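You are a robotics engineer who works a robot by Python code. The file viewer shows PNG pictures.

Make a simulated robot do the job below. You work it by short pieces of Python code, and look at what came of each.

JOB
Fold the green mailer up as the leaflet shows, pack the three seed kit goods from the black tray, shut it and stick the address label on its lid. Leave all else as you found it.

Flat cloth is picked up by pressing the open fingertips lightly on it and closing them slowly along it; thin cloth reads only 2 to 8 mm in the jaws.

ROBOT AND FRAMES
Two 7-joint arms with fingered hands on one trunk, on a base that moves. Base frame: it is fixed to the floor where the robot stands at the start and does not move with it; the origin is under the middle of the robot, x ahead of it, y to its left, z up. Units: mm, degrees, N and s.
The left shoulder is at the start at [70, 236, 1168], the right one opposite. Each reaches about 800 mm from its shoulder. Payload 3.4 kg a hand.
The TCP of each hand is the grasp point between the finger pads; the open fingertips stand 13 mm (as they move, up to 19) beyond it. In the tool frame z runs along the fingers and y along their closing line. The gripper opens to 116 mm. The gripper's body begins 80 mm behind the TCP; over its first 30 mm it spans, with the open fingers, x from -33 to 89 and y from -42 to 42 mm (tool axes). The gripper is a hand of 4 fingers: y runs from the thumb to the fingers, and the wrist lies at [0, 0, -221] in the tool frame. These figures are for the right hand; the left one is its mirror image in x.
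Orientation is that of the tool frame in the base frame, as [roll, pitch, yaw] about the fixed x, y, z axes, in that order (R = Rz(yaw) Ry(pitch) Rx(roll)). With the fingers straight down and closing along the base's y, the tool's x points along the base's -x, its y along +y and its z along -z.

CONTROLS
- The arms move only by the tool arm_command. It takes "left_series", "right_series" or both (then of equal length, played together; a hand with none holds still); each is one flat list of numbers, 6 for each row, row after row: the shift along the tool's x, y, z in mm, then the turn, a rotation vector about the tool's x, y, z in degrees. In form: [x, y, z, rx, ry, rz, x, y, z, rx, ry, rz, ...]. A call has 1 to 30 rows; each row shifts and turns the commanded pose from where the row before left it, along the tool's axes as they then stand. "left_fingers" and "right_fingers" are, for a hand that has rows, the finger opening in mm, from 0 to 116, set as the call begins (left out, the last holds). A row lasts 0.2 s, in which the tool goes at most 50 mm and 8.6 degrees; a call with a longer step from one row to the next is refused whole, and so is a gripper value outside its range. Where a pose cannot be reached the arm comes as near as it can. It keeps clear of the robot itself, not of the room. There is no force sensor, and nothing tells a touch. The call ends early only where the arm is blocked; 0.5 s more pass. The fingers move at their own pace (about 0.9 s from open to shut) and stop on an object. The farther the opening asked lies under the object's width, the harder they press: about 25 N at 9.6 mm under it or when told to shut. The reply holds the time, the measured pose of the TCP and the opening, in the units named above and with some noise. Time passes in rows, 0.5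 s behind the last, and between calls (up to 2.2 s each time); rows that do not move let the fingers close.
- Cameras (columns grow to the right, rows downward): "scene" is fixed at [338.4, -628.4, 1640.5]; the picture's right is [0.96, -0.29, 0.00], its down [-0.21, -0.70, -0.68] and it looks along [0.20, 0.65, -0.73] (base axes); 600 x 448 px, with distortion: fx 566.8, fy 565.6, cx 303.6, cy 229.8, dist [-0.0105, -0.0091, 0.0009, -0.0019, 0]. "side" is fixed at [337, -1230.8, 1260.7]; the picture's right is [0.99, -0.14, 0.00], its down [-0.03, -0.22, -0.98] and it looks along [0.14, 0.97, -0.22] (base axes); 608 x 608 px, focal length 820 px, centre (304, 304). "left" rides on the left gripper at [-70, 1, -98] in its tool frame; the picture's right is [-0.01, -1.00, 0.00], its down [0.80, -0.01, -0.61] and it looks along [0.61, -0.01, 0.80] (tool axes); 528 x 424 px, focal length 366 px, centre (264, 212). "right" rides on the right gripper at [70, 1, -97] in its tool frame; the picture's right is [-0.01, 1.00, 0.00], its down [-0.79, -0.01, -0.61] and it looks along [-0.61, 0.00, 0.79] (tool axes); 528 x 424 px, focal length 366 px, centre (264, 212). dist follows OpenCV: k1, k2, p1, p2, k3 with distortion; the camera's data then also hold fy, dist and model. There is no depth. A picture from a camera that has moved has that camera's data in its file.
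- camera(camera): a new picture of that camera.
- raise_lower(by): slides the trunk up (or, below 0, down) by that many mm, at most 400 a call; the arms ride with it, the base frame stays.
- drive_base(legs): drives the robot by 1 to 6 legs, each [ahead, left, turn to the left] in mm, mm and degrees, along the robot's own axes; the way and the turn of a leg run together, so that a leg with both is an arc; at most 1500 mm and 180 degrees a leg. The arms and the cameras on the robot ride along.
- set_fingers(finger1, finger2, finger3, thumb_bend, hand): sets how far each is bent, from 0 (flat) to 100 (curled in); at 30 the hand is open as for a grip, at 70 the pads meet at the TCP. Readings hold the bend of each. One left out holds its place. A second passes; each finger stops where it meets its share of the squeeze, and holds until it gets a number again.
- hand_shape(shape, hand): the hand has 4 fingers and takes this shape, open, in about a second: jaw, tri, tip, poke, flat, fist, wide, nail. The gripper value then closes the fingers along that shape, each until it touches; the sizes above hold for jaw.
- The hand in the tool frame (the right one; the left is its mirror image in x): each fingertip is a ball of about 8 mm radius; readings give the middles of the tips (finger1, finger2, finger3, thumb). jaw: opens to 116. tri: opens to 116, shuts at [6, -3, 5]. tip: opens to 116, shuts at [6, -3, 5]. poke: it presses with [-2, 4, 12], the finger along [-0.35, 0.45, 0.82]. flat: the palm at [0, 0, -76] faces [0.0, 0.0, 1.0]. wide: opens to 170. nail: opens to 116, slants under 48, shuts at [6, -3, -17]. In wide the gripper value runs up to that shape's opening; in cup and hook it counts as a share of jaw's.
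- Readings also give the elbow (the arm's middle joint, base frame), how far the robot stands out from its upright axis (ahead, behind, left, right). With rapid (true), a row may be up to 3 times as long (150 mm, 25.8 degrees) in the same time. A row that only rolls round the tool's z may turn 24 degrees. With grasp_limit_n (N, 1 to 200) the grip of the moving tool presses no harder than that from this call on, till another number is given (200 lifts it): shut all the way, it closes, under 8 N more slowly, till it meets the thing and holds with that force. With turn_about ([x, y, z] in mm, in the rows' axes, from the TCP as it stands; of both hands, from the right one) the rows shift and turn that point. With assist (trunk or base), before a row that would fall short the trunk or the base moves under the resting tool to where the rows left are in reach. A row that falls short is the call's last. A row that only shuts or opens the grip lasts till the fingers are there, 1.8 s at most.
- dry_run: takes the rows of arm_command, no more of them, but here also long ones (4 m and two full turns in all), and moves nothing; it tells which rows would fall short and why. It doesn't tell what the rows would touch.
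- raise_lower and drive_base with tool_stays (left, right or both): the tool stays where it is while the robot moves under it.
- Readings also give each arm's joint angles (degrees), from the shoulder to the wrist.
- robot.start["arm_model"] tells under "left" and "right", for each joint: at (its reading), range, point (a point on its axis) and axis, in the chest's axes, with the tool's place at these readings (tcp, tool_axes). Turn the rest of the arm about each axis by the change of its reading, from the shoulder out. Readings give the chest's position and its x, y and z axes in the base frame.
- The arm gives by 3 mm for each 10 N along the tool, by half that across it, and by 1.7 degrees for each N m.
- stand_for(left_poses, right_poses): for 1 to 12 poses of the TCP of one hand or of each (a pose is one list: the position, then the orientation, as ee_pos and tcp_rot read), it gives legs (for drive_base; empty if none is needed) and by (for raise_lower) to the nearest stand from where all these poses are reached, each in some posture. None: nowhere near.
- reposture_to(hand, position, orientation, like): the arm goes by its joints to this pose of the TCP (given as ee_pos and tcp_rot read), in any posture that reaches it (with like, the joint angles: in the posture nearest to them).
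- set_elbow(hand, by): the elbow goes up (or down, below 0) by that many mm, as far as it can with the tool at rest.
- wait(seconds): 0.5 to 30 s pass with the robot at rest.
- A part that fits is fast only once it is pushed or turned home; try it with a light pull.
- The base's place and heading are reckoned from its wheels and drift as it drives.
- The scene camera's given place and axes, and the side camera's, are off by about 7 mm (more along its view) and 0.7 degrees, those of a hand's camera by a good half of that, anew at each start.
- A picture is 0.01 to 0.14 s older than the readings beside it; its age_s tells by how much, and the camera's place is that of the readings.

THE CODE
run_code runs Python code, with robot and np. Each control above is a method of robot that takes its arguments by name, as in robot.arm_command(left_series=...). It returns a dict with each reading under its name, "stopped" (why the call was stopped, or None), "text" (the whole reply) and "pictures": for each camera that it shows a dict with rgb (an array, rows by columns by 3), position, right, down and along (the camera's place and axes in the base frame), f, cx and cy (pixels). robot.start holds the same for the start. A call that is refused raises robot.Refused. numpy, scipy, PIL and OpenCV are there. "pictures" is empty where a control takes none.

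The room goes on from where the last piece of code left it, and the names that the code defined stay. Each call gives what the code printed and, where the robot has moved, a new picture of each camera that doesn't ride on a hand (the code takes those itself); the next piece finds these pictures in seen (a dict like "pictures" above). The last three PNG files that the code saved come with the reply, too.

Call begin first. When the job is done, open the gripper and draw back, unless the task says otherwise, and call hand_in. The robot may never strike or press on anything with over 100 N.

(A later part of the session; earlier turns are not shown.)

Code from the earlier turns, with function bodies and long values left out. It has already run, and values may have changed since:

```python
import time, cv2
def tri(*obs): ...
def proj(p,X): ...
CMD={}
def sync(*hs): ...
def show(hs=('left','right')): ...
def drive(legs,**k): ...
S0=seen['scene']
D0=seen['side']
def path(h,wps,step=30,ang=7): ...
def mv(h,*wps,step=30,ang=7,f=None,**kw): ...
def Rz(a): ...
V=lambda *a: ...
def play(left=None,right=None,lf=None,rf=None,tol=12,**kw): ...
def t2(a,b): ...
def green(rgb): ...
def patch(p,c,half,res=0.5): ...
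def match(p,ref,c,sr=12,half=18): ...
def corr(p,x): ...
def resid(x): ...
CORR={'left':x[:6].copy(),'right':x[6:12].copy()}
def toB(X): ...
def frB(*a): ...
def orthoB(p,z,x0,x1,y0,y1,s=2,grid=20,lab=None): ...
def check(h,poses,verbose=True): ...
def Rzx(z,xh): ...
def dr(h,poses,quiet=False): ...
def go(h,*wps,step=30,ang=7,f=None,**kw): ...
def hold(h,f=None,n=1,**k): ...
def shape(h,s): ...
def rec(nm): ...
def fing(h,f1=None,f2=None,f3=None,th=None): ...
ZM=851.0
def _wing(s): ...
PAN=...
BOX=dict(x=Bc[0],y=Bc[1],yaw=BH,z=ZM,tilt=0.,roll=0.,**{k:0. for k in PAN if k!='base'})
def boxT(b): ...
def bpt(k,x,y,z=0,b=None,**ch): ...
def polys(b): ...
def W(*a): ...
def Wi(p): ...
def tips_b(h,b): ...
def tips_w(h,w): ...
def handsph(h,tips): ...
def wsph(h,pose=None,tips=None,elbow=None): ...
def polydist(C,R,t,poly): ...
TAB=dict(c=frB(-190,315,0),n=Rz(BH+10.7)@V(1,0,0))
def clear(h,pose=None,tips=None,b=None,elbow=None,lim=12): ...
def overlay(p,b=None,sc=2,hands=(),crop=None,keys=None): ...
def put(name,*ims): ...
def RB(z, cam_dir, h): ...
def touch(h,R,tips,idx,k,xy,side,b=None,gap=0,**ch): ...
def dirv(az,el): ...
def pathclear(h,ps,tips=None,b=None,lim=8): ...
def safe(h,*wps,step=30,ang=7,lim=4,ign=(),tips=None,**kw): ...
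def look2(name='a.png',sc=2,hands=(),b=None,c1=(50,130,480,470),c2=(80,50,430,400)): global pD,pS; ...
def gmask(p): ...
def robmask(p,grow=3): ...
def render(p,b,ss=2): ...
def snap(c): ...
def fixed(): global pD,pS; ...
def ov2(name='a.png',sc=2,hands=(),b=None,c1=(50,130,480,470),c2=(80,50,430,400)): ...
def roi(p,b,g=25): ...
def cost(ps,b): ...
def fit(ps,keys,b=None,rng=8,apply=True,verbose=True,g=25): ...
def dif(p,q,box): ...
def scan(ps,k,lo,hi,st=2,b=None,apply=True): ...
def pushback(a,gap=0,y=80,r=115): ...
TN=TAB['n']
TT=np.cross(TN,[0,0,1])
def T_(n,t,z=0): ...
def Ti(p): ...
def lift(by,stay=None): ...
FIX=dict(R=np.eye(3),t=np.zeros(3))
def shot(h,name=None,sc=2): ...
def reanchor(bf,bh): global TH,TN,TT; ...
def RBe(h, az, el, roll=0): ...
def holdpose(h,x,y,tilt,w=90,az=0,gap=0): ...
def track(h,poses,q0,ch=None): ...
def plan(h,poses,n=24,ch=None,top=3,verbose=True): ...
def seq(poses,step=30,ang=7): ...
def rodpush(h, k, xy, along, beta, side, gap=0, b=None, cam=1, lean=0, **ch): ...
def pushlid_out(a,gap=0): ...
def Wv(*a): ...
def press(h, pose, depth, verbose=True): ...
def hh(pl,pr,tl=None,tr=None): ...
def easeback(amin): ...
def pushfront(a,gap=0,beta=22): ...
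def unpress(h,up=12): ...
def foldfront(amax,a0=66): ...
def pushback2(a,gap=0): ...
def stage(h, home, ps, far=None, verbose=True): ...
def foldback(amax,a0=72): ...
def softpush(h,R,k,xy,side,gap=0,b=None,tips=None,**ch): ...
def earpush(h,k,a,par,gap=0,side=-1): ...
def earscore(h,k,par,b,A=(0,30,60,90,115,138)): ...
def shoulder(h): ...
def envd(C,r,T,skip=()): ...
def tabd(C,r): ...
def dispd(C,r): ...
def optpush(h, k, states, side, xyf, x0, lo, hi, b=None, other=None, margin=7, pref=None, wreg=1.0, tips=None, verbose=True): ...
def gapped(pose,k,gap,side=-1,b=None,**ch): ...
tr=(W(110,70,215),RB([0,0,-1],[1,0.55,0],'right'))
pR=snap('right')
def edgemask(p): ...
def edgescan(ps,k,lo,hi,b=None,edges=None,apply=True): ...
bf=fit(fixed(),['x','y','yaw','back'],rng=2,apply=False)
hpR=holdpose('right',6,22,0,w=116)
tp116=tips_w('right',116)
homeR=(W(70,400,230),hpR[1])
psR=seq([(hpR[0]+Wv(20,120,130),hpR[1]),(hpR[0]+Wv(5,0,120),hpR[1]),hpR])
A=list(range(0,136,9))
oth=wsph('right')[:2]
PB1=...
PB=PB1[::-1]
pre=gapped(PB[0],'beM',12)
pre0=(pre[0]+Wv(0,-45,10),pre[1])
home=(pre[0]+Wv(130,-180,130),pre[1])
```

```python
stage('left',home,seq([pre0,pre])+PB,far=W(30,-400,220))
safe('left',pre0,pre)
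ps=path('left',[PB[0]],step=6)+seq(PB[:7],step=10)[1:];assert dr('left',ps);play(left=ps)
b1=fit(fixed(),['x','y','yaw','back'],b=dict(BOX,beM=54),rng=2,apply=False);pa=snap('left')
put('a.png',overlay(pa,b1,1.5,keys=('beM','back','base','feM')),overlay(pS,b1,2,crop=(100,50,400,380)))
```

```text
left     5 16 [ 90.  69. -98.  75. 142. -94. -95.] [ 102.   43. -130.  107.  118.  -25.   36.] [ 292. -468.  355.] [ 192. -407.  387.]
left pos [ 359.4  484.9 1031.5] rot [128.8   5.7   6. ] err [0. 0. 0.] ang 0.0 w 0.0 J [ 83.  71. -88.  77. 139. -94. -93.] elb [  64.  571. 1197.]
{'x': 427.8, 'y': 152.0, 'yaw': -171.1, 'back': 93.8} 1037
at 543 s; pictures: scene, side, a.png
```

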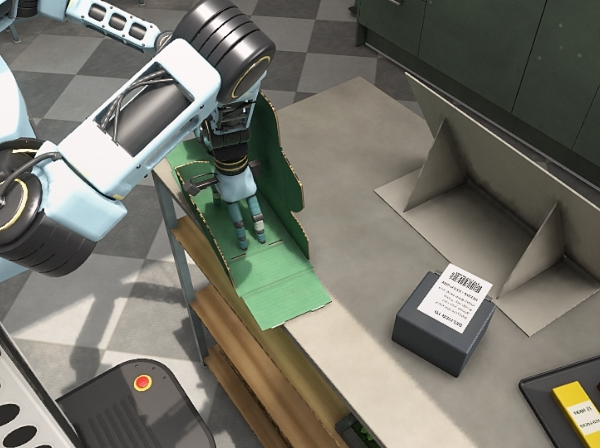

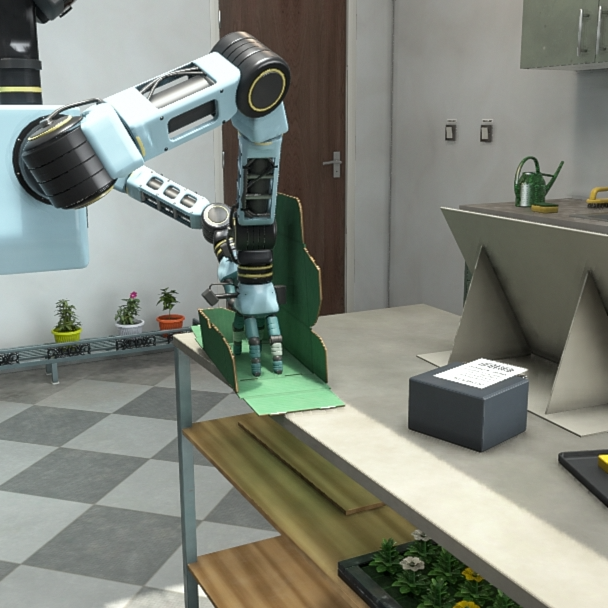

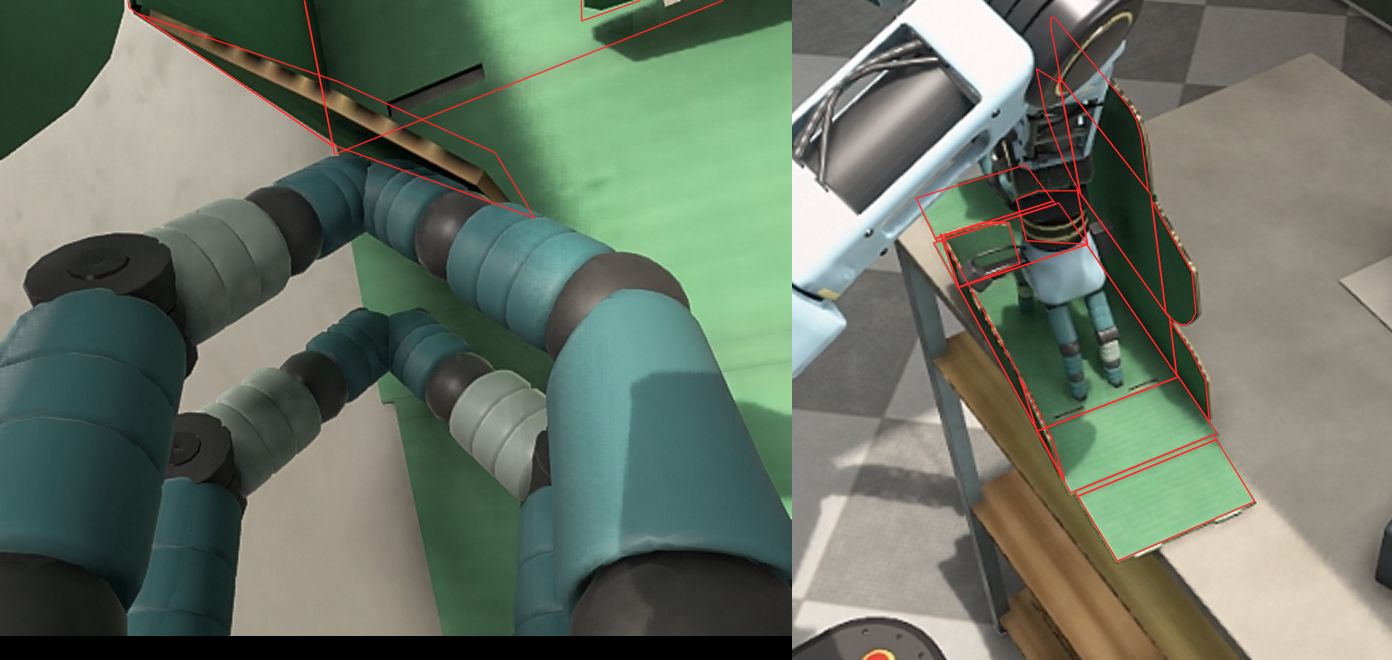

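```python
ps=seq(PB[6:],step=10)[1:];assert dr('left',ps);play(left=ps);hold('left',None,5)
pb=snap('left');b1=fit(fixed(),['x','y','yaw','back'],b=dict(BOX,beM=135,back=84),rng=2,apply=False);edgescan([pb],'beM',110,150,b=b1,apply=False)
play(left=seq(PB[::-1][:8],step=10)[1:])
mv('left',CMD['left'][0]+Wv(10,-45,45))
mv('left',(W(-10,-150,150),RBe('left',100,-55,0)))
pa=snap('left');BOX['beM']=90;fit(fixed(),['x','y','yaw','back'],rng=2)
edgescan([pa],'beM',60,120);edgescan([pa],'front',78,100);edgescan([pa],'feM',60,120)
put('a.png',overlay(pb,dict(b1,beM=135),1.5,keys=('beM','back','base','feM')),overlay(pa,None,1.5))
```

```text
{'x': 428.0, 'y': 152.0, 'yaw': -171.3, 'back': 84.2} 1121
beM 131.5 0.18; {'x': 428.6, 'y': 154.0, 'yaw': -171.5, 'back': 83.1} 1298
beM 95.5 0.3; front 83.5 0.09; feM 95.5 0.26;
at 553 s; pictures: scene, side, a.png
```

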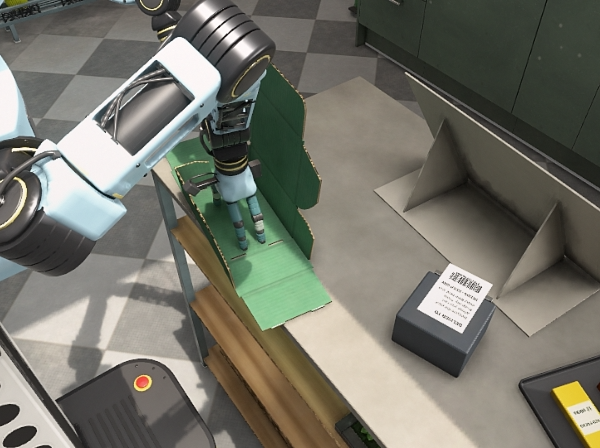

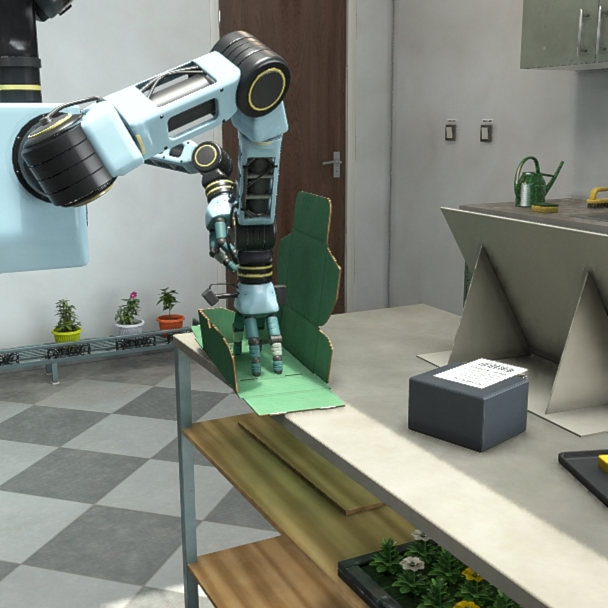

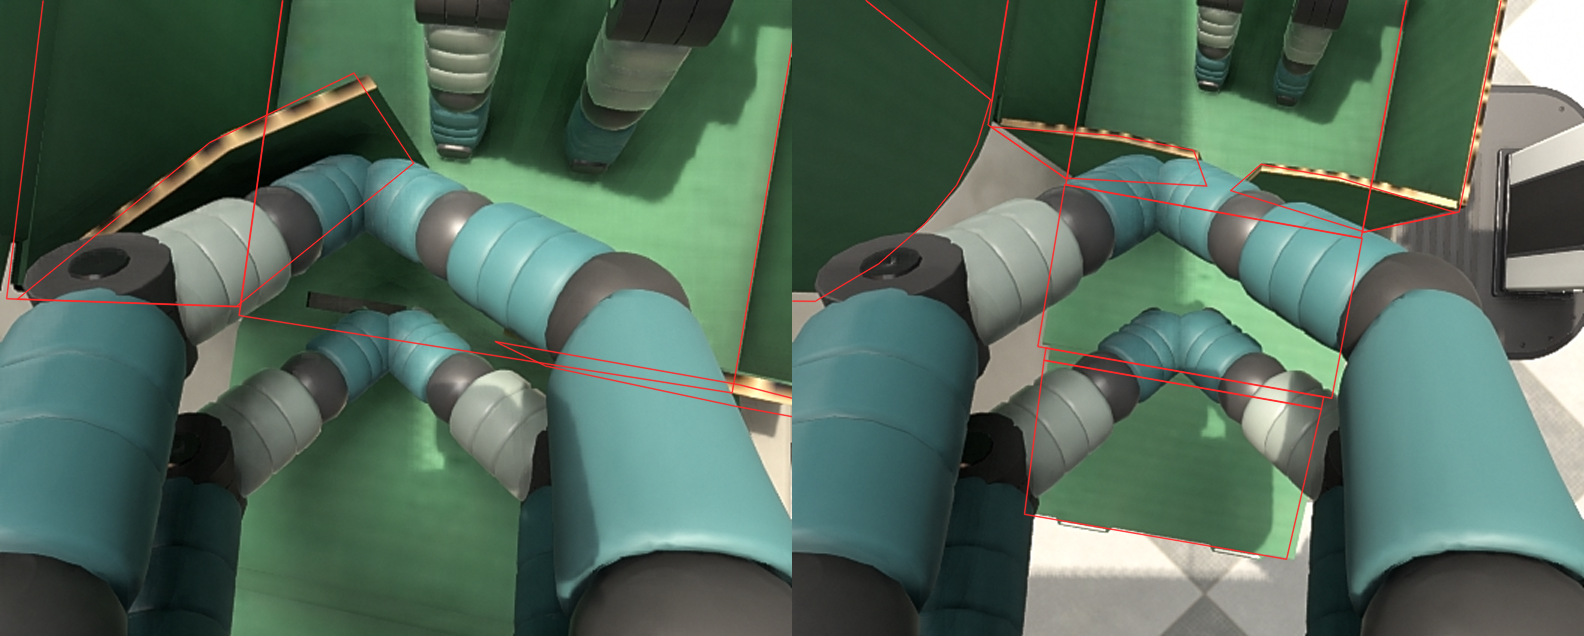

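```python
BOX.update(x=428,y=152,yaw=-171.3,back=84,front=85,feM=92,beM=93)
safe('left',W(20,-330,210));hold('left',116,1)
unpress('right',15);mv('right',CMD['right'][0]+V(0,0,110))
safe('right',(W(50,200,190),RB([0,0,-1],[1,0.7,0],'right')),(W(50,380,220),RB([0,0,-1],[0.3,1,0],'right')));hold('right',0,5);show()
hpL=holdpose('left',4,-18,0,w=116);tp116L=tips_w('left',116);print(clear('left',hpL,tp116L,lim=20))
homeL=(W(50,-400,220),hpL[1]);wl=[(hpL[0]+Wv(20,-120,130),hpL[1]),(hpL[0]+Wv(5,0,120),hpL[1]),(hpL[0]+V(0,0,12),hpL[1])]
stage('left',homeL,seq(wl),far=W(30,-400,220))
safe('left',*wl);press('left',hpL,12);show(['left'])
oth=wsph('left')[:2]
PF,inf=optpush('right','feP',[dict(feP=a) for a in A],-1,lambda r,z:(71.5+z,105+r),[240,-35,0,54,48],[180,-85,-200,38,25],[310,-10,200,56,52],other=oth,pref=[260,-45,0,56,48])
pre=gapped(PF[0],'feP',20);pre0=(pre[0]+Wv(-5,80,15),pre[1]);home=(pre[0]+Wv(-20,200,120),pre[1]);print(Wi(home[0]))
o=plan('right',seq([home,pre0,pre])+PF)
```

```text
left pos [ 359.4  472.4 1058.5] rot [-179.9   35.   108.3] err [ 1.1 -2.8 -2.5] ang 0.4 w 115.8 J [ 109.   81. -106.  100.  127.  -81.   18.] elb [  14.  574. 1226.]
right pos [ 436.3 -230.9 1068.2] rot [179.9   0.2 -98.3] err [ 0.2  0.3 -2.8] ang 0.4 w 0.0 J [ 132.  105. -109.  132.  -83.  112.   56.] elb [ 227. -419. 1168.]
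{'base': (0.7, 'tip0+'), 'feM': (10.3, 'tip3+'), 'beM': (9.0, 'tip2+'), 'sideM': (16.6, 'tip2+'), 'table': (2.7, 'tip0')}
left direct
left press err [-0.2  0.7  9.5] tips [[67.0, 4.0], [66.0, 4.0], [-66.0, 4.0], [-67.0, 4.0]]
left pos [421.6 168.5 863.2] rot [179.8   0.    8.7] err [ 0.3 -0.7  9.5] ang 0.2 w 115.6 J [  88.   14. -110.   96.   86.  -70.  -16.] elb [ 277.  418. 1190.]
[0] [230.0, -19.0, 16.0, 55.0, 47.0] ((21.2, 'sideP'), 0.2)
[18] [238.0, -24.0, 12.0, 56.0, 47.0] ((7.3, 'sideP'), 1.0)
[36] [244.0, -29.0, 10.0, 56.0, 48.0] ((8.0, 'sideP'), 2.0)
[54] [248.0, -34.0, 8.0, 56.0, 48.0] ((10.5, 'sideP'), 3.1)
[72] [251.0, -36.0, 5.0, 56.0, 48.0] ((12.2, 'sideP'), 3.5)
[90] [253.0, -39.0, 4.0, 56.0, 48.0] ((13.6, 'sideP'), 2.3)
[108] [255.0, -40.0, 3.0, 56.0, 48.0] ((12.6, 'front'), 0.9)
[126] [265.0, -40.0, 2.0, 56.0, 49.0] ((8.7, 'front'), 0.3)
[ 98.4 361.7 149.2]
right     -4 2 [ 17. 133. -92. 130.  41.  62. 120.] [-63. 130.  21. 121.  17.  16. 142.] [317. 489. 514.] [ 99. 439. 414.]
right     -4 2 [  0. 133. -84. 130.  50.  69. 112.] [-61. 134.  17. 121.  33.  18. 128.] [267. 480. 523.] [ 90. 424. 428.]
right     -5 2 [  16.  133.  -92.  130. -139.  -62.  -60.] [ -62.  133.   19.  121. -152.  -18.  -47.] [316. 489. 514.] [ 93. 429. 424.]
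at 580 s; pictures: scene, side
```

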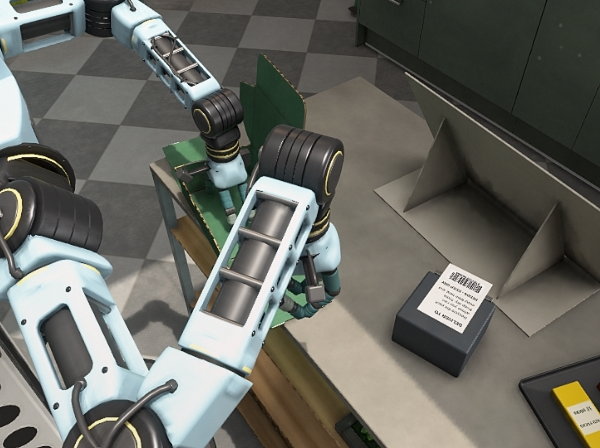

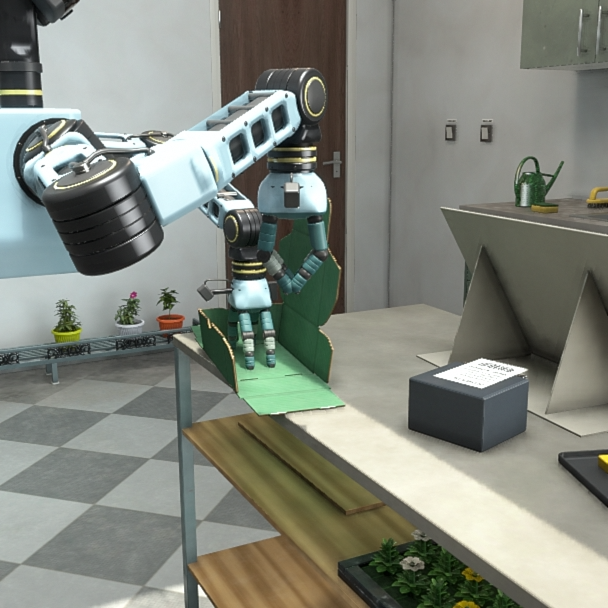

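```python
unpress('left',10);lift(90,'both');sync();
mv('left',(hpL[0]+V(0,0,8),hpL[1]));press('left',hpL,12)
PF,inf=optpush('right','feP',[dict(feP=a) for a in A],-1,lambda r,z:(71.5+z,105+r),[245,-30,0,54,48],[180,-85,-200,38,25],[310,-10,200,56,52],other=oth,pref=[260,-38,0,56,48],verbose=False)
print(inf[0],inf[-1])
pre=gapped(PF[0],'feP',20);pre0=(pre[0]+Wv(-5,80,15),pre[1]);home=(pre[0]+Wv(-30,200,120),pre[1]);print(Wi(home[0]))
o=plan('right',seq([home,pre0,pre])+PF)
```

```text
left press err [-0.   0.2  9.1] tips [[67.0, 4.0], [67.0, 3.0], [-67.0, 4.0], [-67.0, 4.0]]
([0], [230.0, -30.0, 21.0, 55.0, 48.0], ((28.8, 'sideP'), 0.2)) ([135], [272.0, -32.0, 2.0, 55.0, 49.0], ((6.8, 'hand'), 0.4))
[ 91.  362.6 152.9]
right     10 16 [  35.  122. -102.  125.   29.   40.  133.] [  77.   56. -131.  103.    8.   22.  134.] [339. 520. 543.] [109. 450. 391.]
right     9 16 [-25. 126. -65. 125.  65.  62. 106.] [  77.   56. -131.  103.    8.   22.  134.] [197. 487. 569.] [109. 450. 390.]
right     9 15 [  8. 121. -85. 125.  48.  48. 118.] [  77.   55. -132.  103.    9.   22.  133.] [278. 513. 563.] [108. 449. 392.]
at 586 s; pictures: scene, side
```

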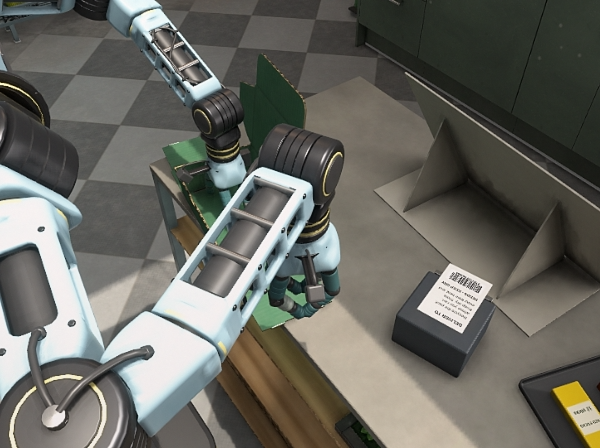

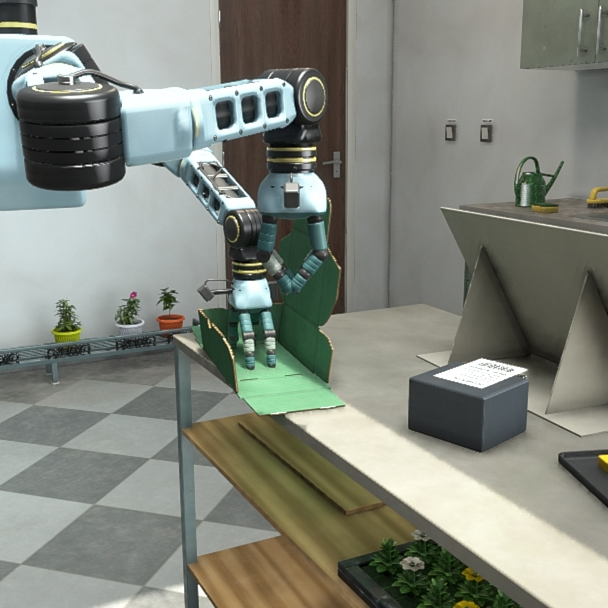

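```python
home=(home[0]+V(0,0,40)+Wv(0,30,0),home[1])
stage('right',home,seq([pre0,pre])+PF)
safe('right',pre0,pre)
ps=path('right',[PF[0]],step=6)+seq(PF[:7],step=10)[1:];assert dr('right',ps);play(right=ps)
b1=fit(fixed(),['x','y','yaw'],b=dict(BOX,feP=54),rng=2,apply=False)
assert abs(b1['yaw']-BOX['yaw'])<2
ps=seq(PF[6:],step=10)[1:];assert dr('right',ps);play(right=ps);hold('right',None,3)
pb=snap('right')
play(right=seq(PF[::-1][:8],step=10)[1:])
mv('right',CMD['right'][0]+Wv(0,45,45))
go('right',(W(10,160,150),RBe('right',262,-55,0)))
pa=snap('right');BOX['feP']=90;fit(fixed(),['x','y','yaw'],rng=2,apply=False)
edgescan([pa],'front',70,100);edgescan([pa],'feP',60,120)
put('a.png',overlay(pb,dict(BOX,feP=135),1.5,keys=('feP','front','base')),overlay(pa,None,1.5))
```

```text
right     9 16 [ 21. 129. -92. 124.  33.  50. 134.] [  77.   56. -131.  103.    8.   22.  134.] [323. 501. 587.] [109. 450. 390.]
right pos [ 397.8 -249.8 1042.4] rot [-147.8  -54.    21.2] err [0. 0. 0.] ang 0.0 w 0.0 J [ 20. 128. -92. 124.  35.  51. 132.] elb [ 190. -391. 1436.]
{'x': 431.4, 'y': 151.9, 'yaw': -172.2} 1029
right hand would fall short: row 1, 2, 3, 4 (row 1: joint 3 at its end (1 is at the shoulder); short by 14.0 mm and 5.0 degrees; another posture of the arm reaches the last pose; with assist the robot looks for a place from which the rows are in reach)
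Traceback (most recent call last):
  File "code86", line 12, in <module>
    go('right',(W(10,160,150),RBe('right',262,-55,0)))
    ~~^^^^^^^^^^^^^^^^^^^^^^^^^^^^^^^^^^^^^^^^^^^^^^^^
  File "code25", line 11, in go
    if not dr(h,ps): raise RuntimeError('dry run failed')
                     ^^^^^^^^^^^^^^^^^^^^^^^^^^^^^^^^^^^^
RuntimeError: dry run failed
at 602 s; pictures: scene, side
```

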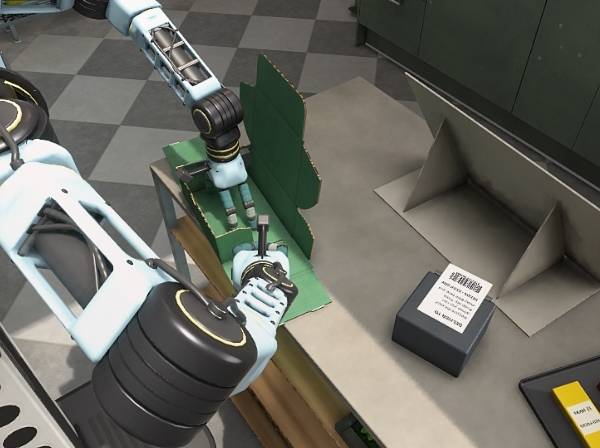

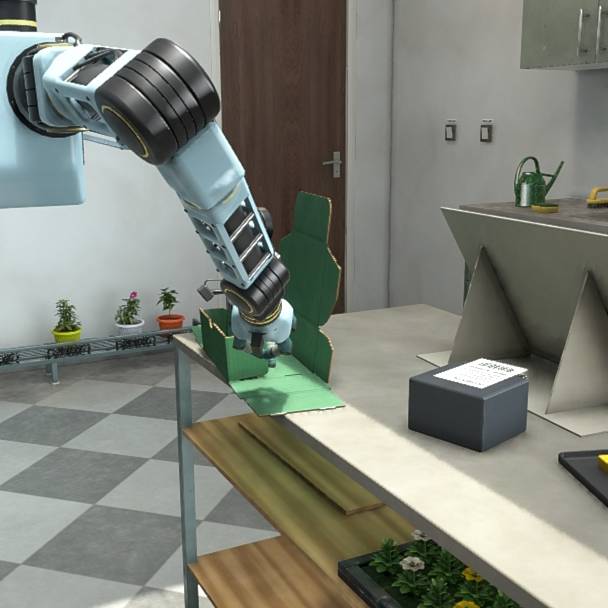

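```python
pa=snap('right');BOX['feP']=90;fit(fixed(),['x','y','yaw','back'],rng=2,apply=False)
edgescan([pa,pD,pS],'front',70,100);edgescan([pa,pD,pS],'feP',60,120);show(['right'])
put('a.png',overlay(pb,dict(BOX,feP=135),1.5,keys=('feP','front','base')),overlay(pa,None,1.5))
PB1,inf=optpush('right','beP',[dict(beP=a) for a in A[::-1]],-1,lambda r,z:(-71.5-z,105+r),[255,-50,-10,46,53],[180,-85,-100,44,25],[300,-10,100,56,56],other=oth,pref=[260,-35,-70,54,48],margin=6)
PB=PB1[::-1]
pre=gapped(PB[0],'beP',12);pre0=(pre[0]+Wv(0,45,10),pre[1]);home=(pre[0]+Wv(130,180,150),pre[1]);print(Wi(home[0]))
print(pathclear('right',seq([home,pre0,pre],8)),min(dispd(*wsph('right',p)[:2]).min() for p in seq([home,pre0,pre])))
o=plan('right',seq([home,pre0,pre])+PB)
```

```text
{'x': 428.1, 'y': 152.1, 'yaw': -171.3, 'back': 83.2} 1013
front 86.5 0.75; feP 92.5 0.44; right pos [425.2 -40.8 938.3] rot [-171.   -54.1   67.8] err [ 0.3 -1.   3.3] ang 0.2 w 0.0 J [  93.   88. -145.  122.   -7.   12.  151.] elb [ 279. -405. 1279.]
[135] [253.0, -53.0, -18.0, 51.0, 53.0] ((5.9, 'feP'), 0.3)
[117] [251.0, -57.0, -12.0, 51.0, 55.0] ((5.8, 'feP'), 1.5)
[99] [255.0, -52.0, -27.0, 51.0, 54.0] ((11.8, 'feP'), 1.9)
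[81] [256.0, -48.0, -38.0, 51.0, 52.0] ((18.5, 'wingP'), 2.4)
[63] [257.0, -45.0, -45.0, 52.0, 51.0] ((15.8, 'wingP'), 2.2)
[45] [258.0, -42.0, -51.0, 52.0, 51.0] ((13.4, 'wingP'), 0.8)
[27] [263.0, -40.0, -62.0, 53.0, 50.0] ((11.4, 'wingP'), 0.2)
[9] [272.0, -38.0, -77.0, 53.0, 50.0] ((11.8, 'wingP'), 0.1)
[ 13.2 340.7 196.9]
{} -0.30351061977932225
right     11 24 [-29.  64.  27.  98. 121. -91. -83.] [  6.  43. -32. 111.  57. -59.  41.] [295. 516. 344.] [230. 428. 243.]
right     -5 4 [ 69.  97. -93.  98. 146. -74. -99.] [  96.   46. -143.  111.   47.   -8.  103.] [269. 536. 452.] [ 75. 415. 451.]
at 602 s; pictures: a.png
```

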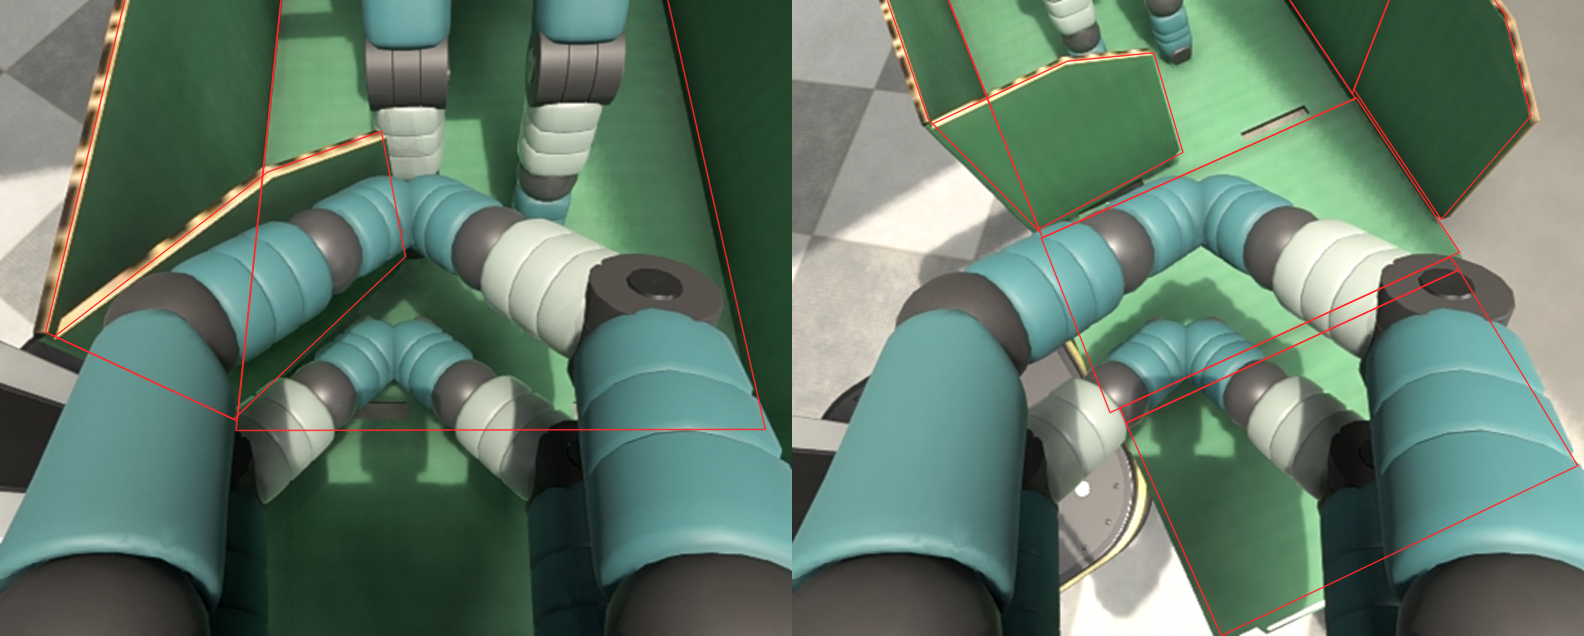

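```python
def fixp(p,c):
    p=corr({k:v for k,v in p.items() if k in('rgb','position','right','down','along','f','fy','cx','cy','dist')},CORR[c]);p['position']=FIX['R']@p['position']+FIX['t']
    for k in('right','down','along'): p[k]=FIX['R']@p[k]
    return p
Sx,Dx=fixp(S0,'scene'),fixp(D0,'side')
put('a.png',overlay(Sx,False,6,crop=(380,250,510,385)),overlay(Dx,False,6,crop=(400,345,535,460)))
```

```text
at 602 s; pictures: a.png
```

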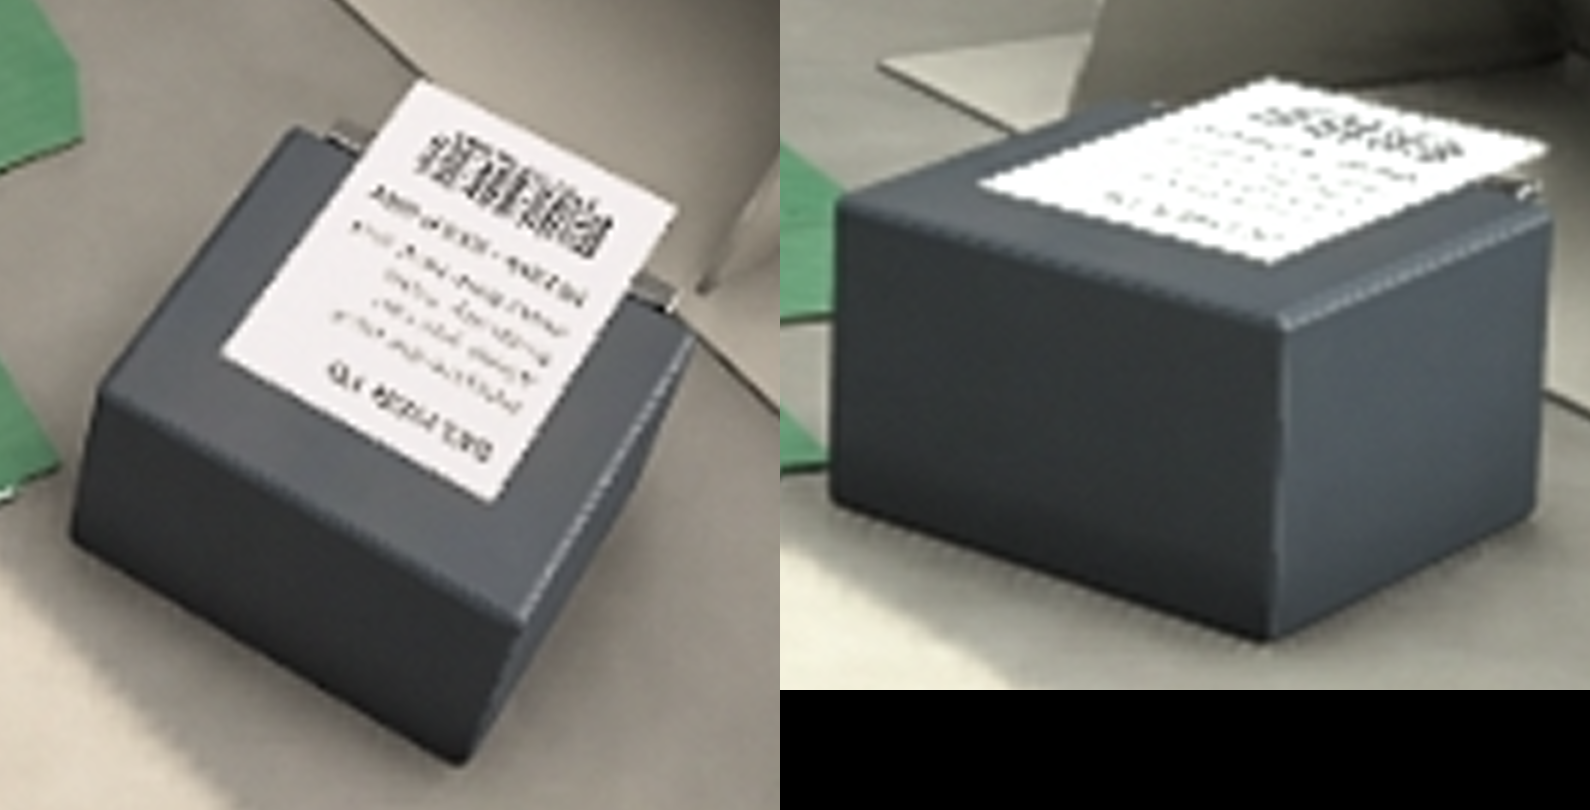

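```python
def t3(a,b): return tri((Sx,380+a[0]/6-.4,250+a[1]/6-.4),(Dx,400+(b[0]-780)/6-.4,345+b[1]/6-.4))
LAB=[t3(a,b) for a,b in [((220,353),(975,185)),((492,502),(1272,265)),((679,209),(1553,149)),((422,77),(1270,75))]]
for q in LAB: print(Ti(q[0]),q[1])
LAB=np.array([q[0] for q in LAB]);print([np.linalg.norm(LAB[i]-LAB[(i+1)%4]).round(1) for i in range(4)])
DC=[t3(a,b) for a,b in [((102,388),(838,200)),((522,628),(1283,322)),((697,330),(1551,205)),((72,540),(832,500)),((462,768),(1272,643))]]
for q in DC: print(Ti(q[0]),q[1])
DC=np.array([Ti(q[0]) for q in DC])
du=(DC[2]-DC[1])[:2];du/=np.linalg.norm(du);dv=V(-du[1],du[0]);dc=(DC[0]+DC[2])[:2]/2;print(dc,du*100,np.linalg.norm(DC[2]-DC[1]),np.linalg.norm(DC[0]-DC[1]))
ST_=[Ti(tri((Sx,*a),(Dx,*b))[0]) for a,b in [((405,72),(441,208)),((374,191),(416,355)),((529,336),(583,435)),((445,118),(482,246)),((404,211),(449,364)),((557,203),(588,271)),((497,297),(546,413))]];print(np.array(ST_))
def dispd(C,r):
    d=C-V(TAB['c'][0],TAB['c'][1],ZM);q=np.stack([d@TN,d@TT],1)-dc
    a=np.maximum(np.abs(q@du-12)-72,0);b_=np.maximum(np.abs(q@dv)-60,0);return np.sqrt(a*a+b_*b_+np.maximum(d[:,2]-78,0)**2)-r
print(min(dispd(*wsph('right',p)[:2]).min() for p in seq([home,pre0,pre])+PB))
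```

```text
[158.6 650.5  73.6] [0.9, 0.9]
[183.3 723.1  72.6] [0.5, 0.5]
[290.5 688.6  73.7] [0.8, 0.8]
[266.7 616.8  75.7] [0.7, 0.7]
[np.float64(76.6), np.float64(112.5), np.float64(75.7), np.float64(113.3)]
[128.6 640.   71.3] [0.2, 0.2]
[163.2 752.2  72. ] [0.4, 0.4]
[264.7 717.7  72.5] [1.0, 1.0]
[128.  641.    1.2] [0.1, 0.1]
[163.9 751.4   1.2] [0.2, 0.2]
[196.6 678.8] [ 94.7 -32.2] 107.2181761557791 117.44077607472977
[[382.1 349.3 258.4]
 [333.6 355.7   2.9]
 [315.  769.    2. ]
 [403.5 438.4 202.8]
 [342.7 437.6   6.6]
 [386.4 689.9 202.2]
 [330.9 684.6   2.8]]
28.136653524251344
at 602 s; pictures: none, as the robot has not moved
```

```python
mv('right',CMD['right'][0]+Wv(20,90,40))
try: safe('right',W(60,380,200))
except RuntimeError as e: print(e)
print(Wi(CMD['right'][0]))
home=(W(50,380,220),pre[1])
stage('right',home,seq([pre0,pre])+PB)
safe('right',(pre0[0]+Wv(10,30,60),pre0[1]),pre0,pre)
ps=path('right',[PB[0]],step=6)+seq(PB[:7],step=10)[1:];assert dr('right',ps);play(right=ps)
b1=fit(fixed(),['x','y','yaw','back'],b=dict(BOX,beP=54,back=92),rng=2,apply=False)
assert abs(b1['yaw']-BOX['yaw'])<2
ps=seq(PB[6:],step=10)[1:];assert dr('right',ps);play(right=ps);hold('right',None,3)
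pb=snap('right')
play(right=seq(PB[::-1][:8],step=10)[1:])
mv('right',CMD['right'][0]+Wv(10,45,45))
pa=snap('right');BOX['beP']=90;fit(fixed(),['x','y','yaw','back'],rng=2)
edgescan([pa,pD,pS],'beP',60,120)
put('a.png',overlay(pb,dict(BOX,beP=135),1.5,keys=('beP','back','base')),overlay(pa,None,1.5))
```

```text
[ 60. 380. 200.]
right     -7 2 [  83.  107. -102.  100.  143.  -83.  -99.] [  98.   45. -145.  112.   42.   -8.  109.] [316. 539. 449.] [ 72. 412. 455.]
right pos [ 434.7 -230.7 1070.8] rot [ 126.3   -7.5 -169.1] err [0. 0. 0.] ang 0.0 w 0.0 J [  84.  107. -104.  100.  142.  -83. -100.] elb [ 204. -426. 1305.]
{'x': 427.9, 'y': 152.2, 'yaw': -171.3, 'back': 93.1} 466
{'x': 428.1, 'y': 153.3, 'yaw': -171.5, 'back': 78.8} 576
beP 89.0 0.06;
at 623 s; pictures: scene, side, a.png
```

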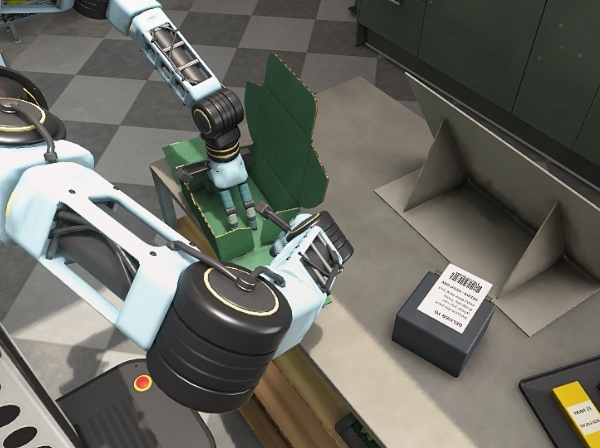

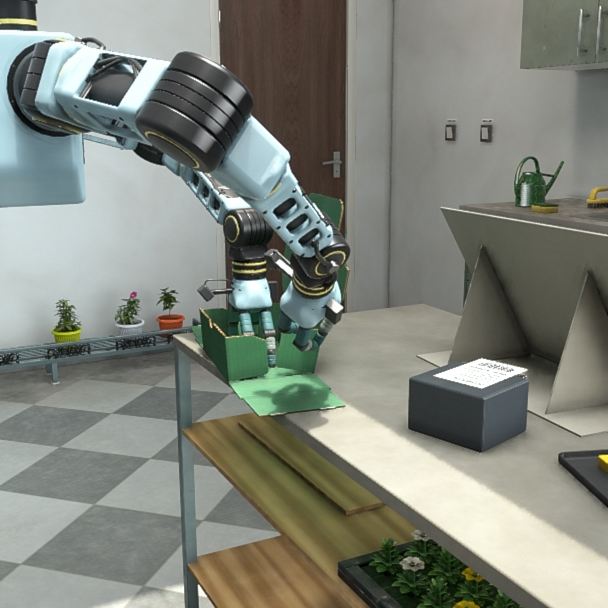

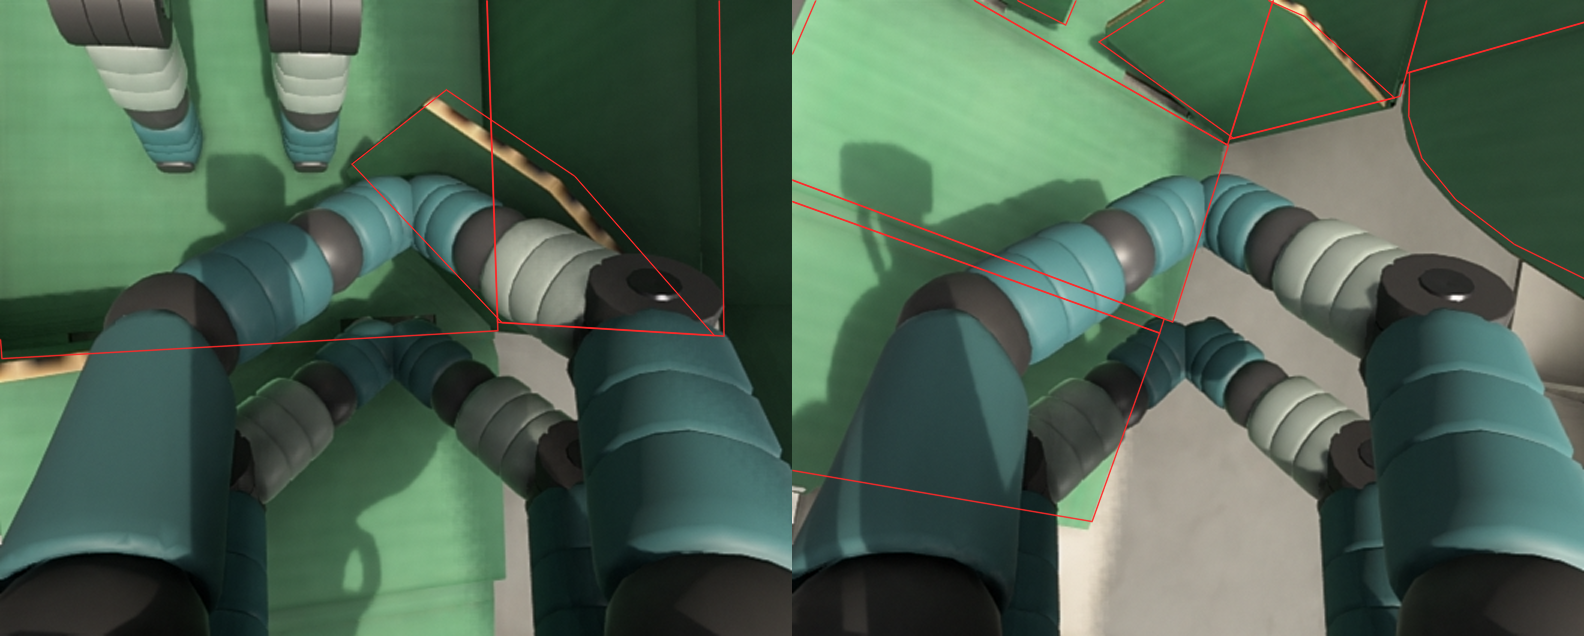

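```python
BOX.update(x=428,y=152,yaw=-171.3)
AW=[78,82,86,90,93]
PW,inf=optpush('right','back',[dict(back=a) for a in AW],-1,lambda y,z:(-71.5-z,y),[282,-25,-80,92,60],[255,-60,-120,80,40],[310,-5,120,96,68],other=oth,margin=6)
pre=gapped(PW[0],'back',10);pre0=(pre[0]+Wv(0,70,15),pre[1])
safe('right',pre0,pre);ps=path('right',[PW[0]],step=5)+seq(PW,step=5)[1:];assert dr('right',ps);play(right=ps)
fit(fixed(),['back'],b=dict(BOX,back=91),rng=2,apply=False)
play(right=seq(PW[::-1],step=5)[1:]);safe('right',pre,pre0,ign=('back',))
BOX['back']=88;fit(fixed(),['back','lid'],rng=2)
safe('right',(W(0,260,150),None));show(['right']);fixed();ov2(c1=(100,100,480,470),c2=(80,30,450,400))
```

```text
[78] [293.0, -39.0, -61.0, 92.0, 51.0] ((1.1, 'beP'), 0.4)
[82] [293.0, -36.0, -67.0, 91.0, 49.0] ((1.7, 'beP'), 0.8)
[86] [295.0, -37.0, -77.0, 89.0, 46.0] ((4.4, 'beP'), 0.9)
[90] [295.0, -38.0, -81.0, 88.0, 45.0] ((5.1, 'lid'), 1.0)
[93] [295.0, -38.0, -84.0, 87.0, 46.0] ((5.6, 'lid'), 1.2)
TOO CLOSE right {'wingP': (-4.9, 'cam+', 26)}
Traceback (most recent call last):
  File "code91", line 6, in <module>
    safe('right',pre0,pre);ps=path('right',[PW[0]],step=5)+seq(PW,step=5)[1:];assert dr('right',ps);play(right=ps)
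    ~~~~^^^^^^^^^^^^^^^^^^
  File "code31", line 10, in safe
    if w: print('TOO CLOSE',h,w);raise RuntimeError('clearance')
                                 ^^^^^^^^^^^^^^^^^^^^^^^^^^^^^^^
RuntimeError: clearance
at 623 s; pictures: none, as the robot has not moved
```

```python
def pushback3(a,gap=0): return rodpush('right','back',(-71.5-126,103),(0,-1),6,-1,gap,back=a,lid=0,cam=-1)
p0=pushback3(78,8);pre2=(p0[0]+Wv(-6,50,3),Rz(-6)@p0[1]);pre=(p0[0]+Wv(-4,100,10),Rz(-18)@p0[1]);w0=(W(-50,240,130),None)
ps=path('right',[w0,pre,pre2,p0]);print(pathclear('right',ps),min(dispd(*wsph('right',p)[:2]).min() for p in ps))
ps2=[pushback3(a) for a in (78,82,86,90,93,95)]
print(dr('right',ps+ps2))
```

```text
{} -19.106438044773085
True
at 623 s; pictures: scene, side
```

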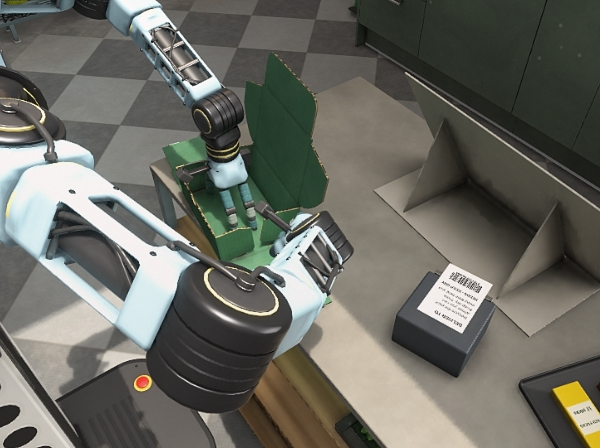

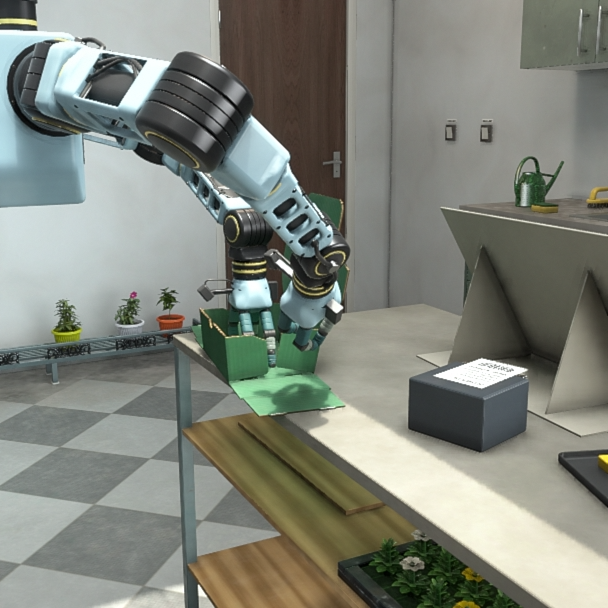

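```python
_clear0=clear
def standd(C,r):
    d=C-V(TAB['c'][0],TAB['c'][1],ZM);n=d@TN;t=d@TT;z=d[:,2]
    n0=np.interp(t,[350,770],[333,315])+np.clip(z,0,260)*0.22
    return np.sqrt(np.maximum(n0-n,0)**2+np.maximum(np.abs(t-560)-215,0)**2+np.maximum(z-262,0)**2)-r
def clear(h,pose=None,tips=None,b=None,elbow=None,lim=12):
    out=_clear0(h,pose,tips,b,elbow,lim);C,r,N=wsph(h,pose,tips,elbow)
    for nm,f in(('disp',dispd),('stand',standd)):
        d=f(C,r)-8;i=d.argmin()
        if d[i]<lim: out[nm]=(round(float(d[i]),1),N[i])
    return out
def pushback3(a,gap=0): return rodpush('right','back',(-71.5-118,103),(0.55,-1),6,-1,gap,back=a,lid=0,cam=-1)
p0=pushback3(78,8);pre2=(p0[0]+Wv(-6,50,15),Rz(-5)@p0[1]);pre=(p0[0]+Wv(-4,100,25),Rz(-15)@p0[1]);w0=(W(-50,240,130),None)
safe('right',w0,pre,pre2,p0,lim=3)
ps2=[pushback3(a) for a in (78,82,86,90,93,95)];assert dr('right',ps2);play(right=ps2)
fit(fixed(),['back','lid'],b=dict(BOX,back=91,lid=2),rng=2,apply=False)
play(right=ps2[::-1][1:]);safe('right',p0,pre2,pre,ign=('lid','wingP'))
BOX['back']=88;fit(fixed(),['back','lid'],rng=2)
safe('right',(W(30,300,190),None));show(['right']);fixed();ov2(c1=(100,100,480,470),c2=(80,30,450,400))
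```

```text
{'back': 92.1, 'lid': 5.1} 465
{'back': 90.8, 'lid': 1.9} 624
right pos [ 447.4 -146.5 1041.7] rot [117.8 -14.7 179.1] err [3.7 2.6 0.7] ang 0.3 w 0.0 J [  42.  101.  -79.  107.  165.  -60. -103.] elb [ 240. -417. 1325.]
at 634 s; pictures: scene, side, a.png
```

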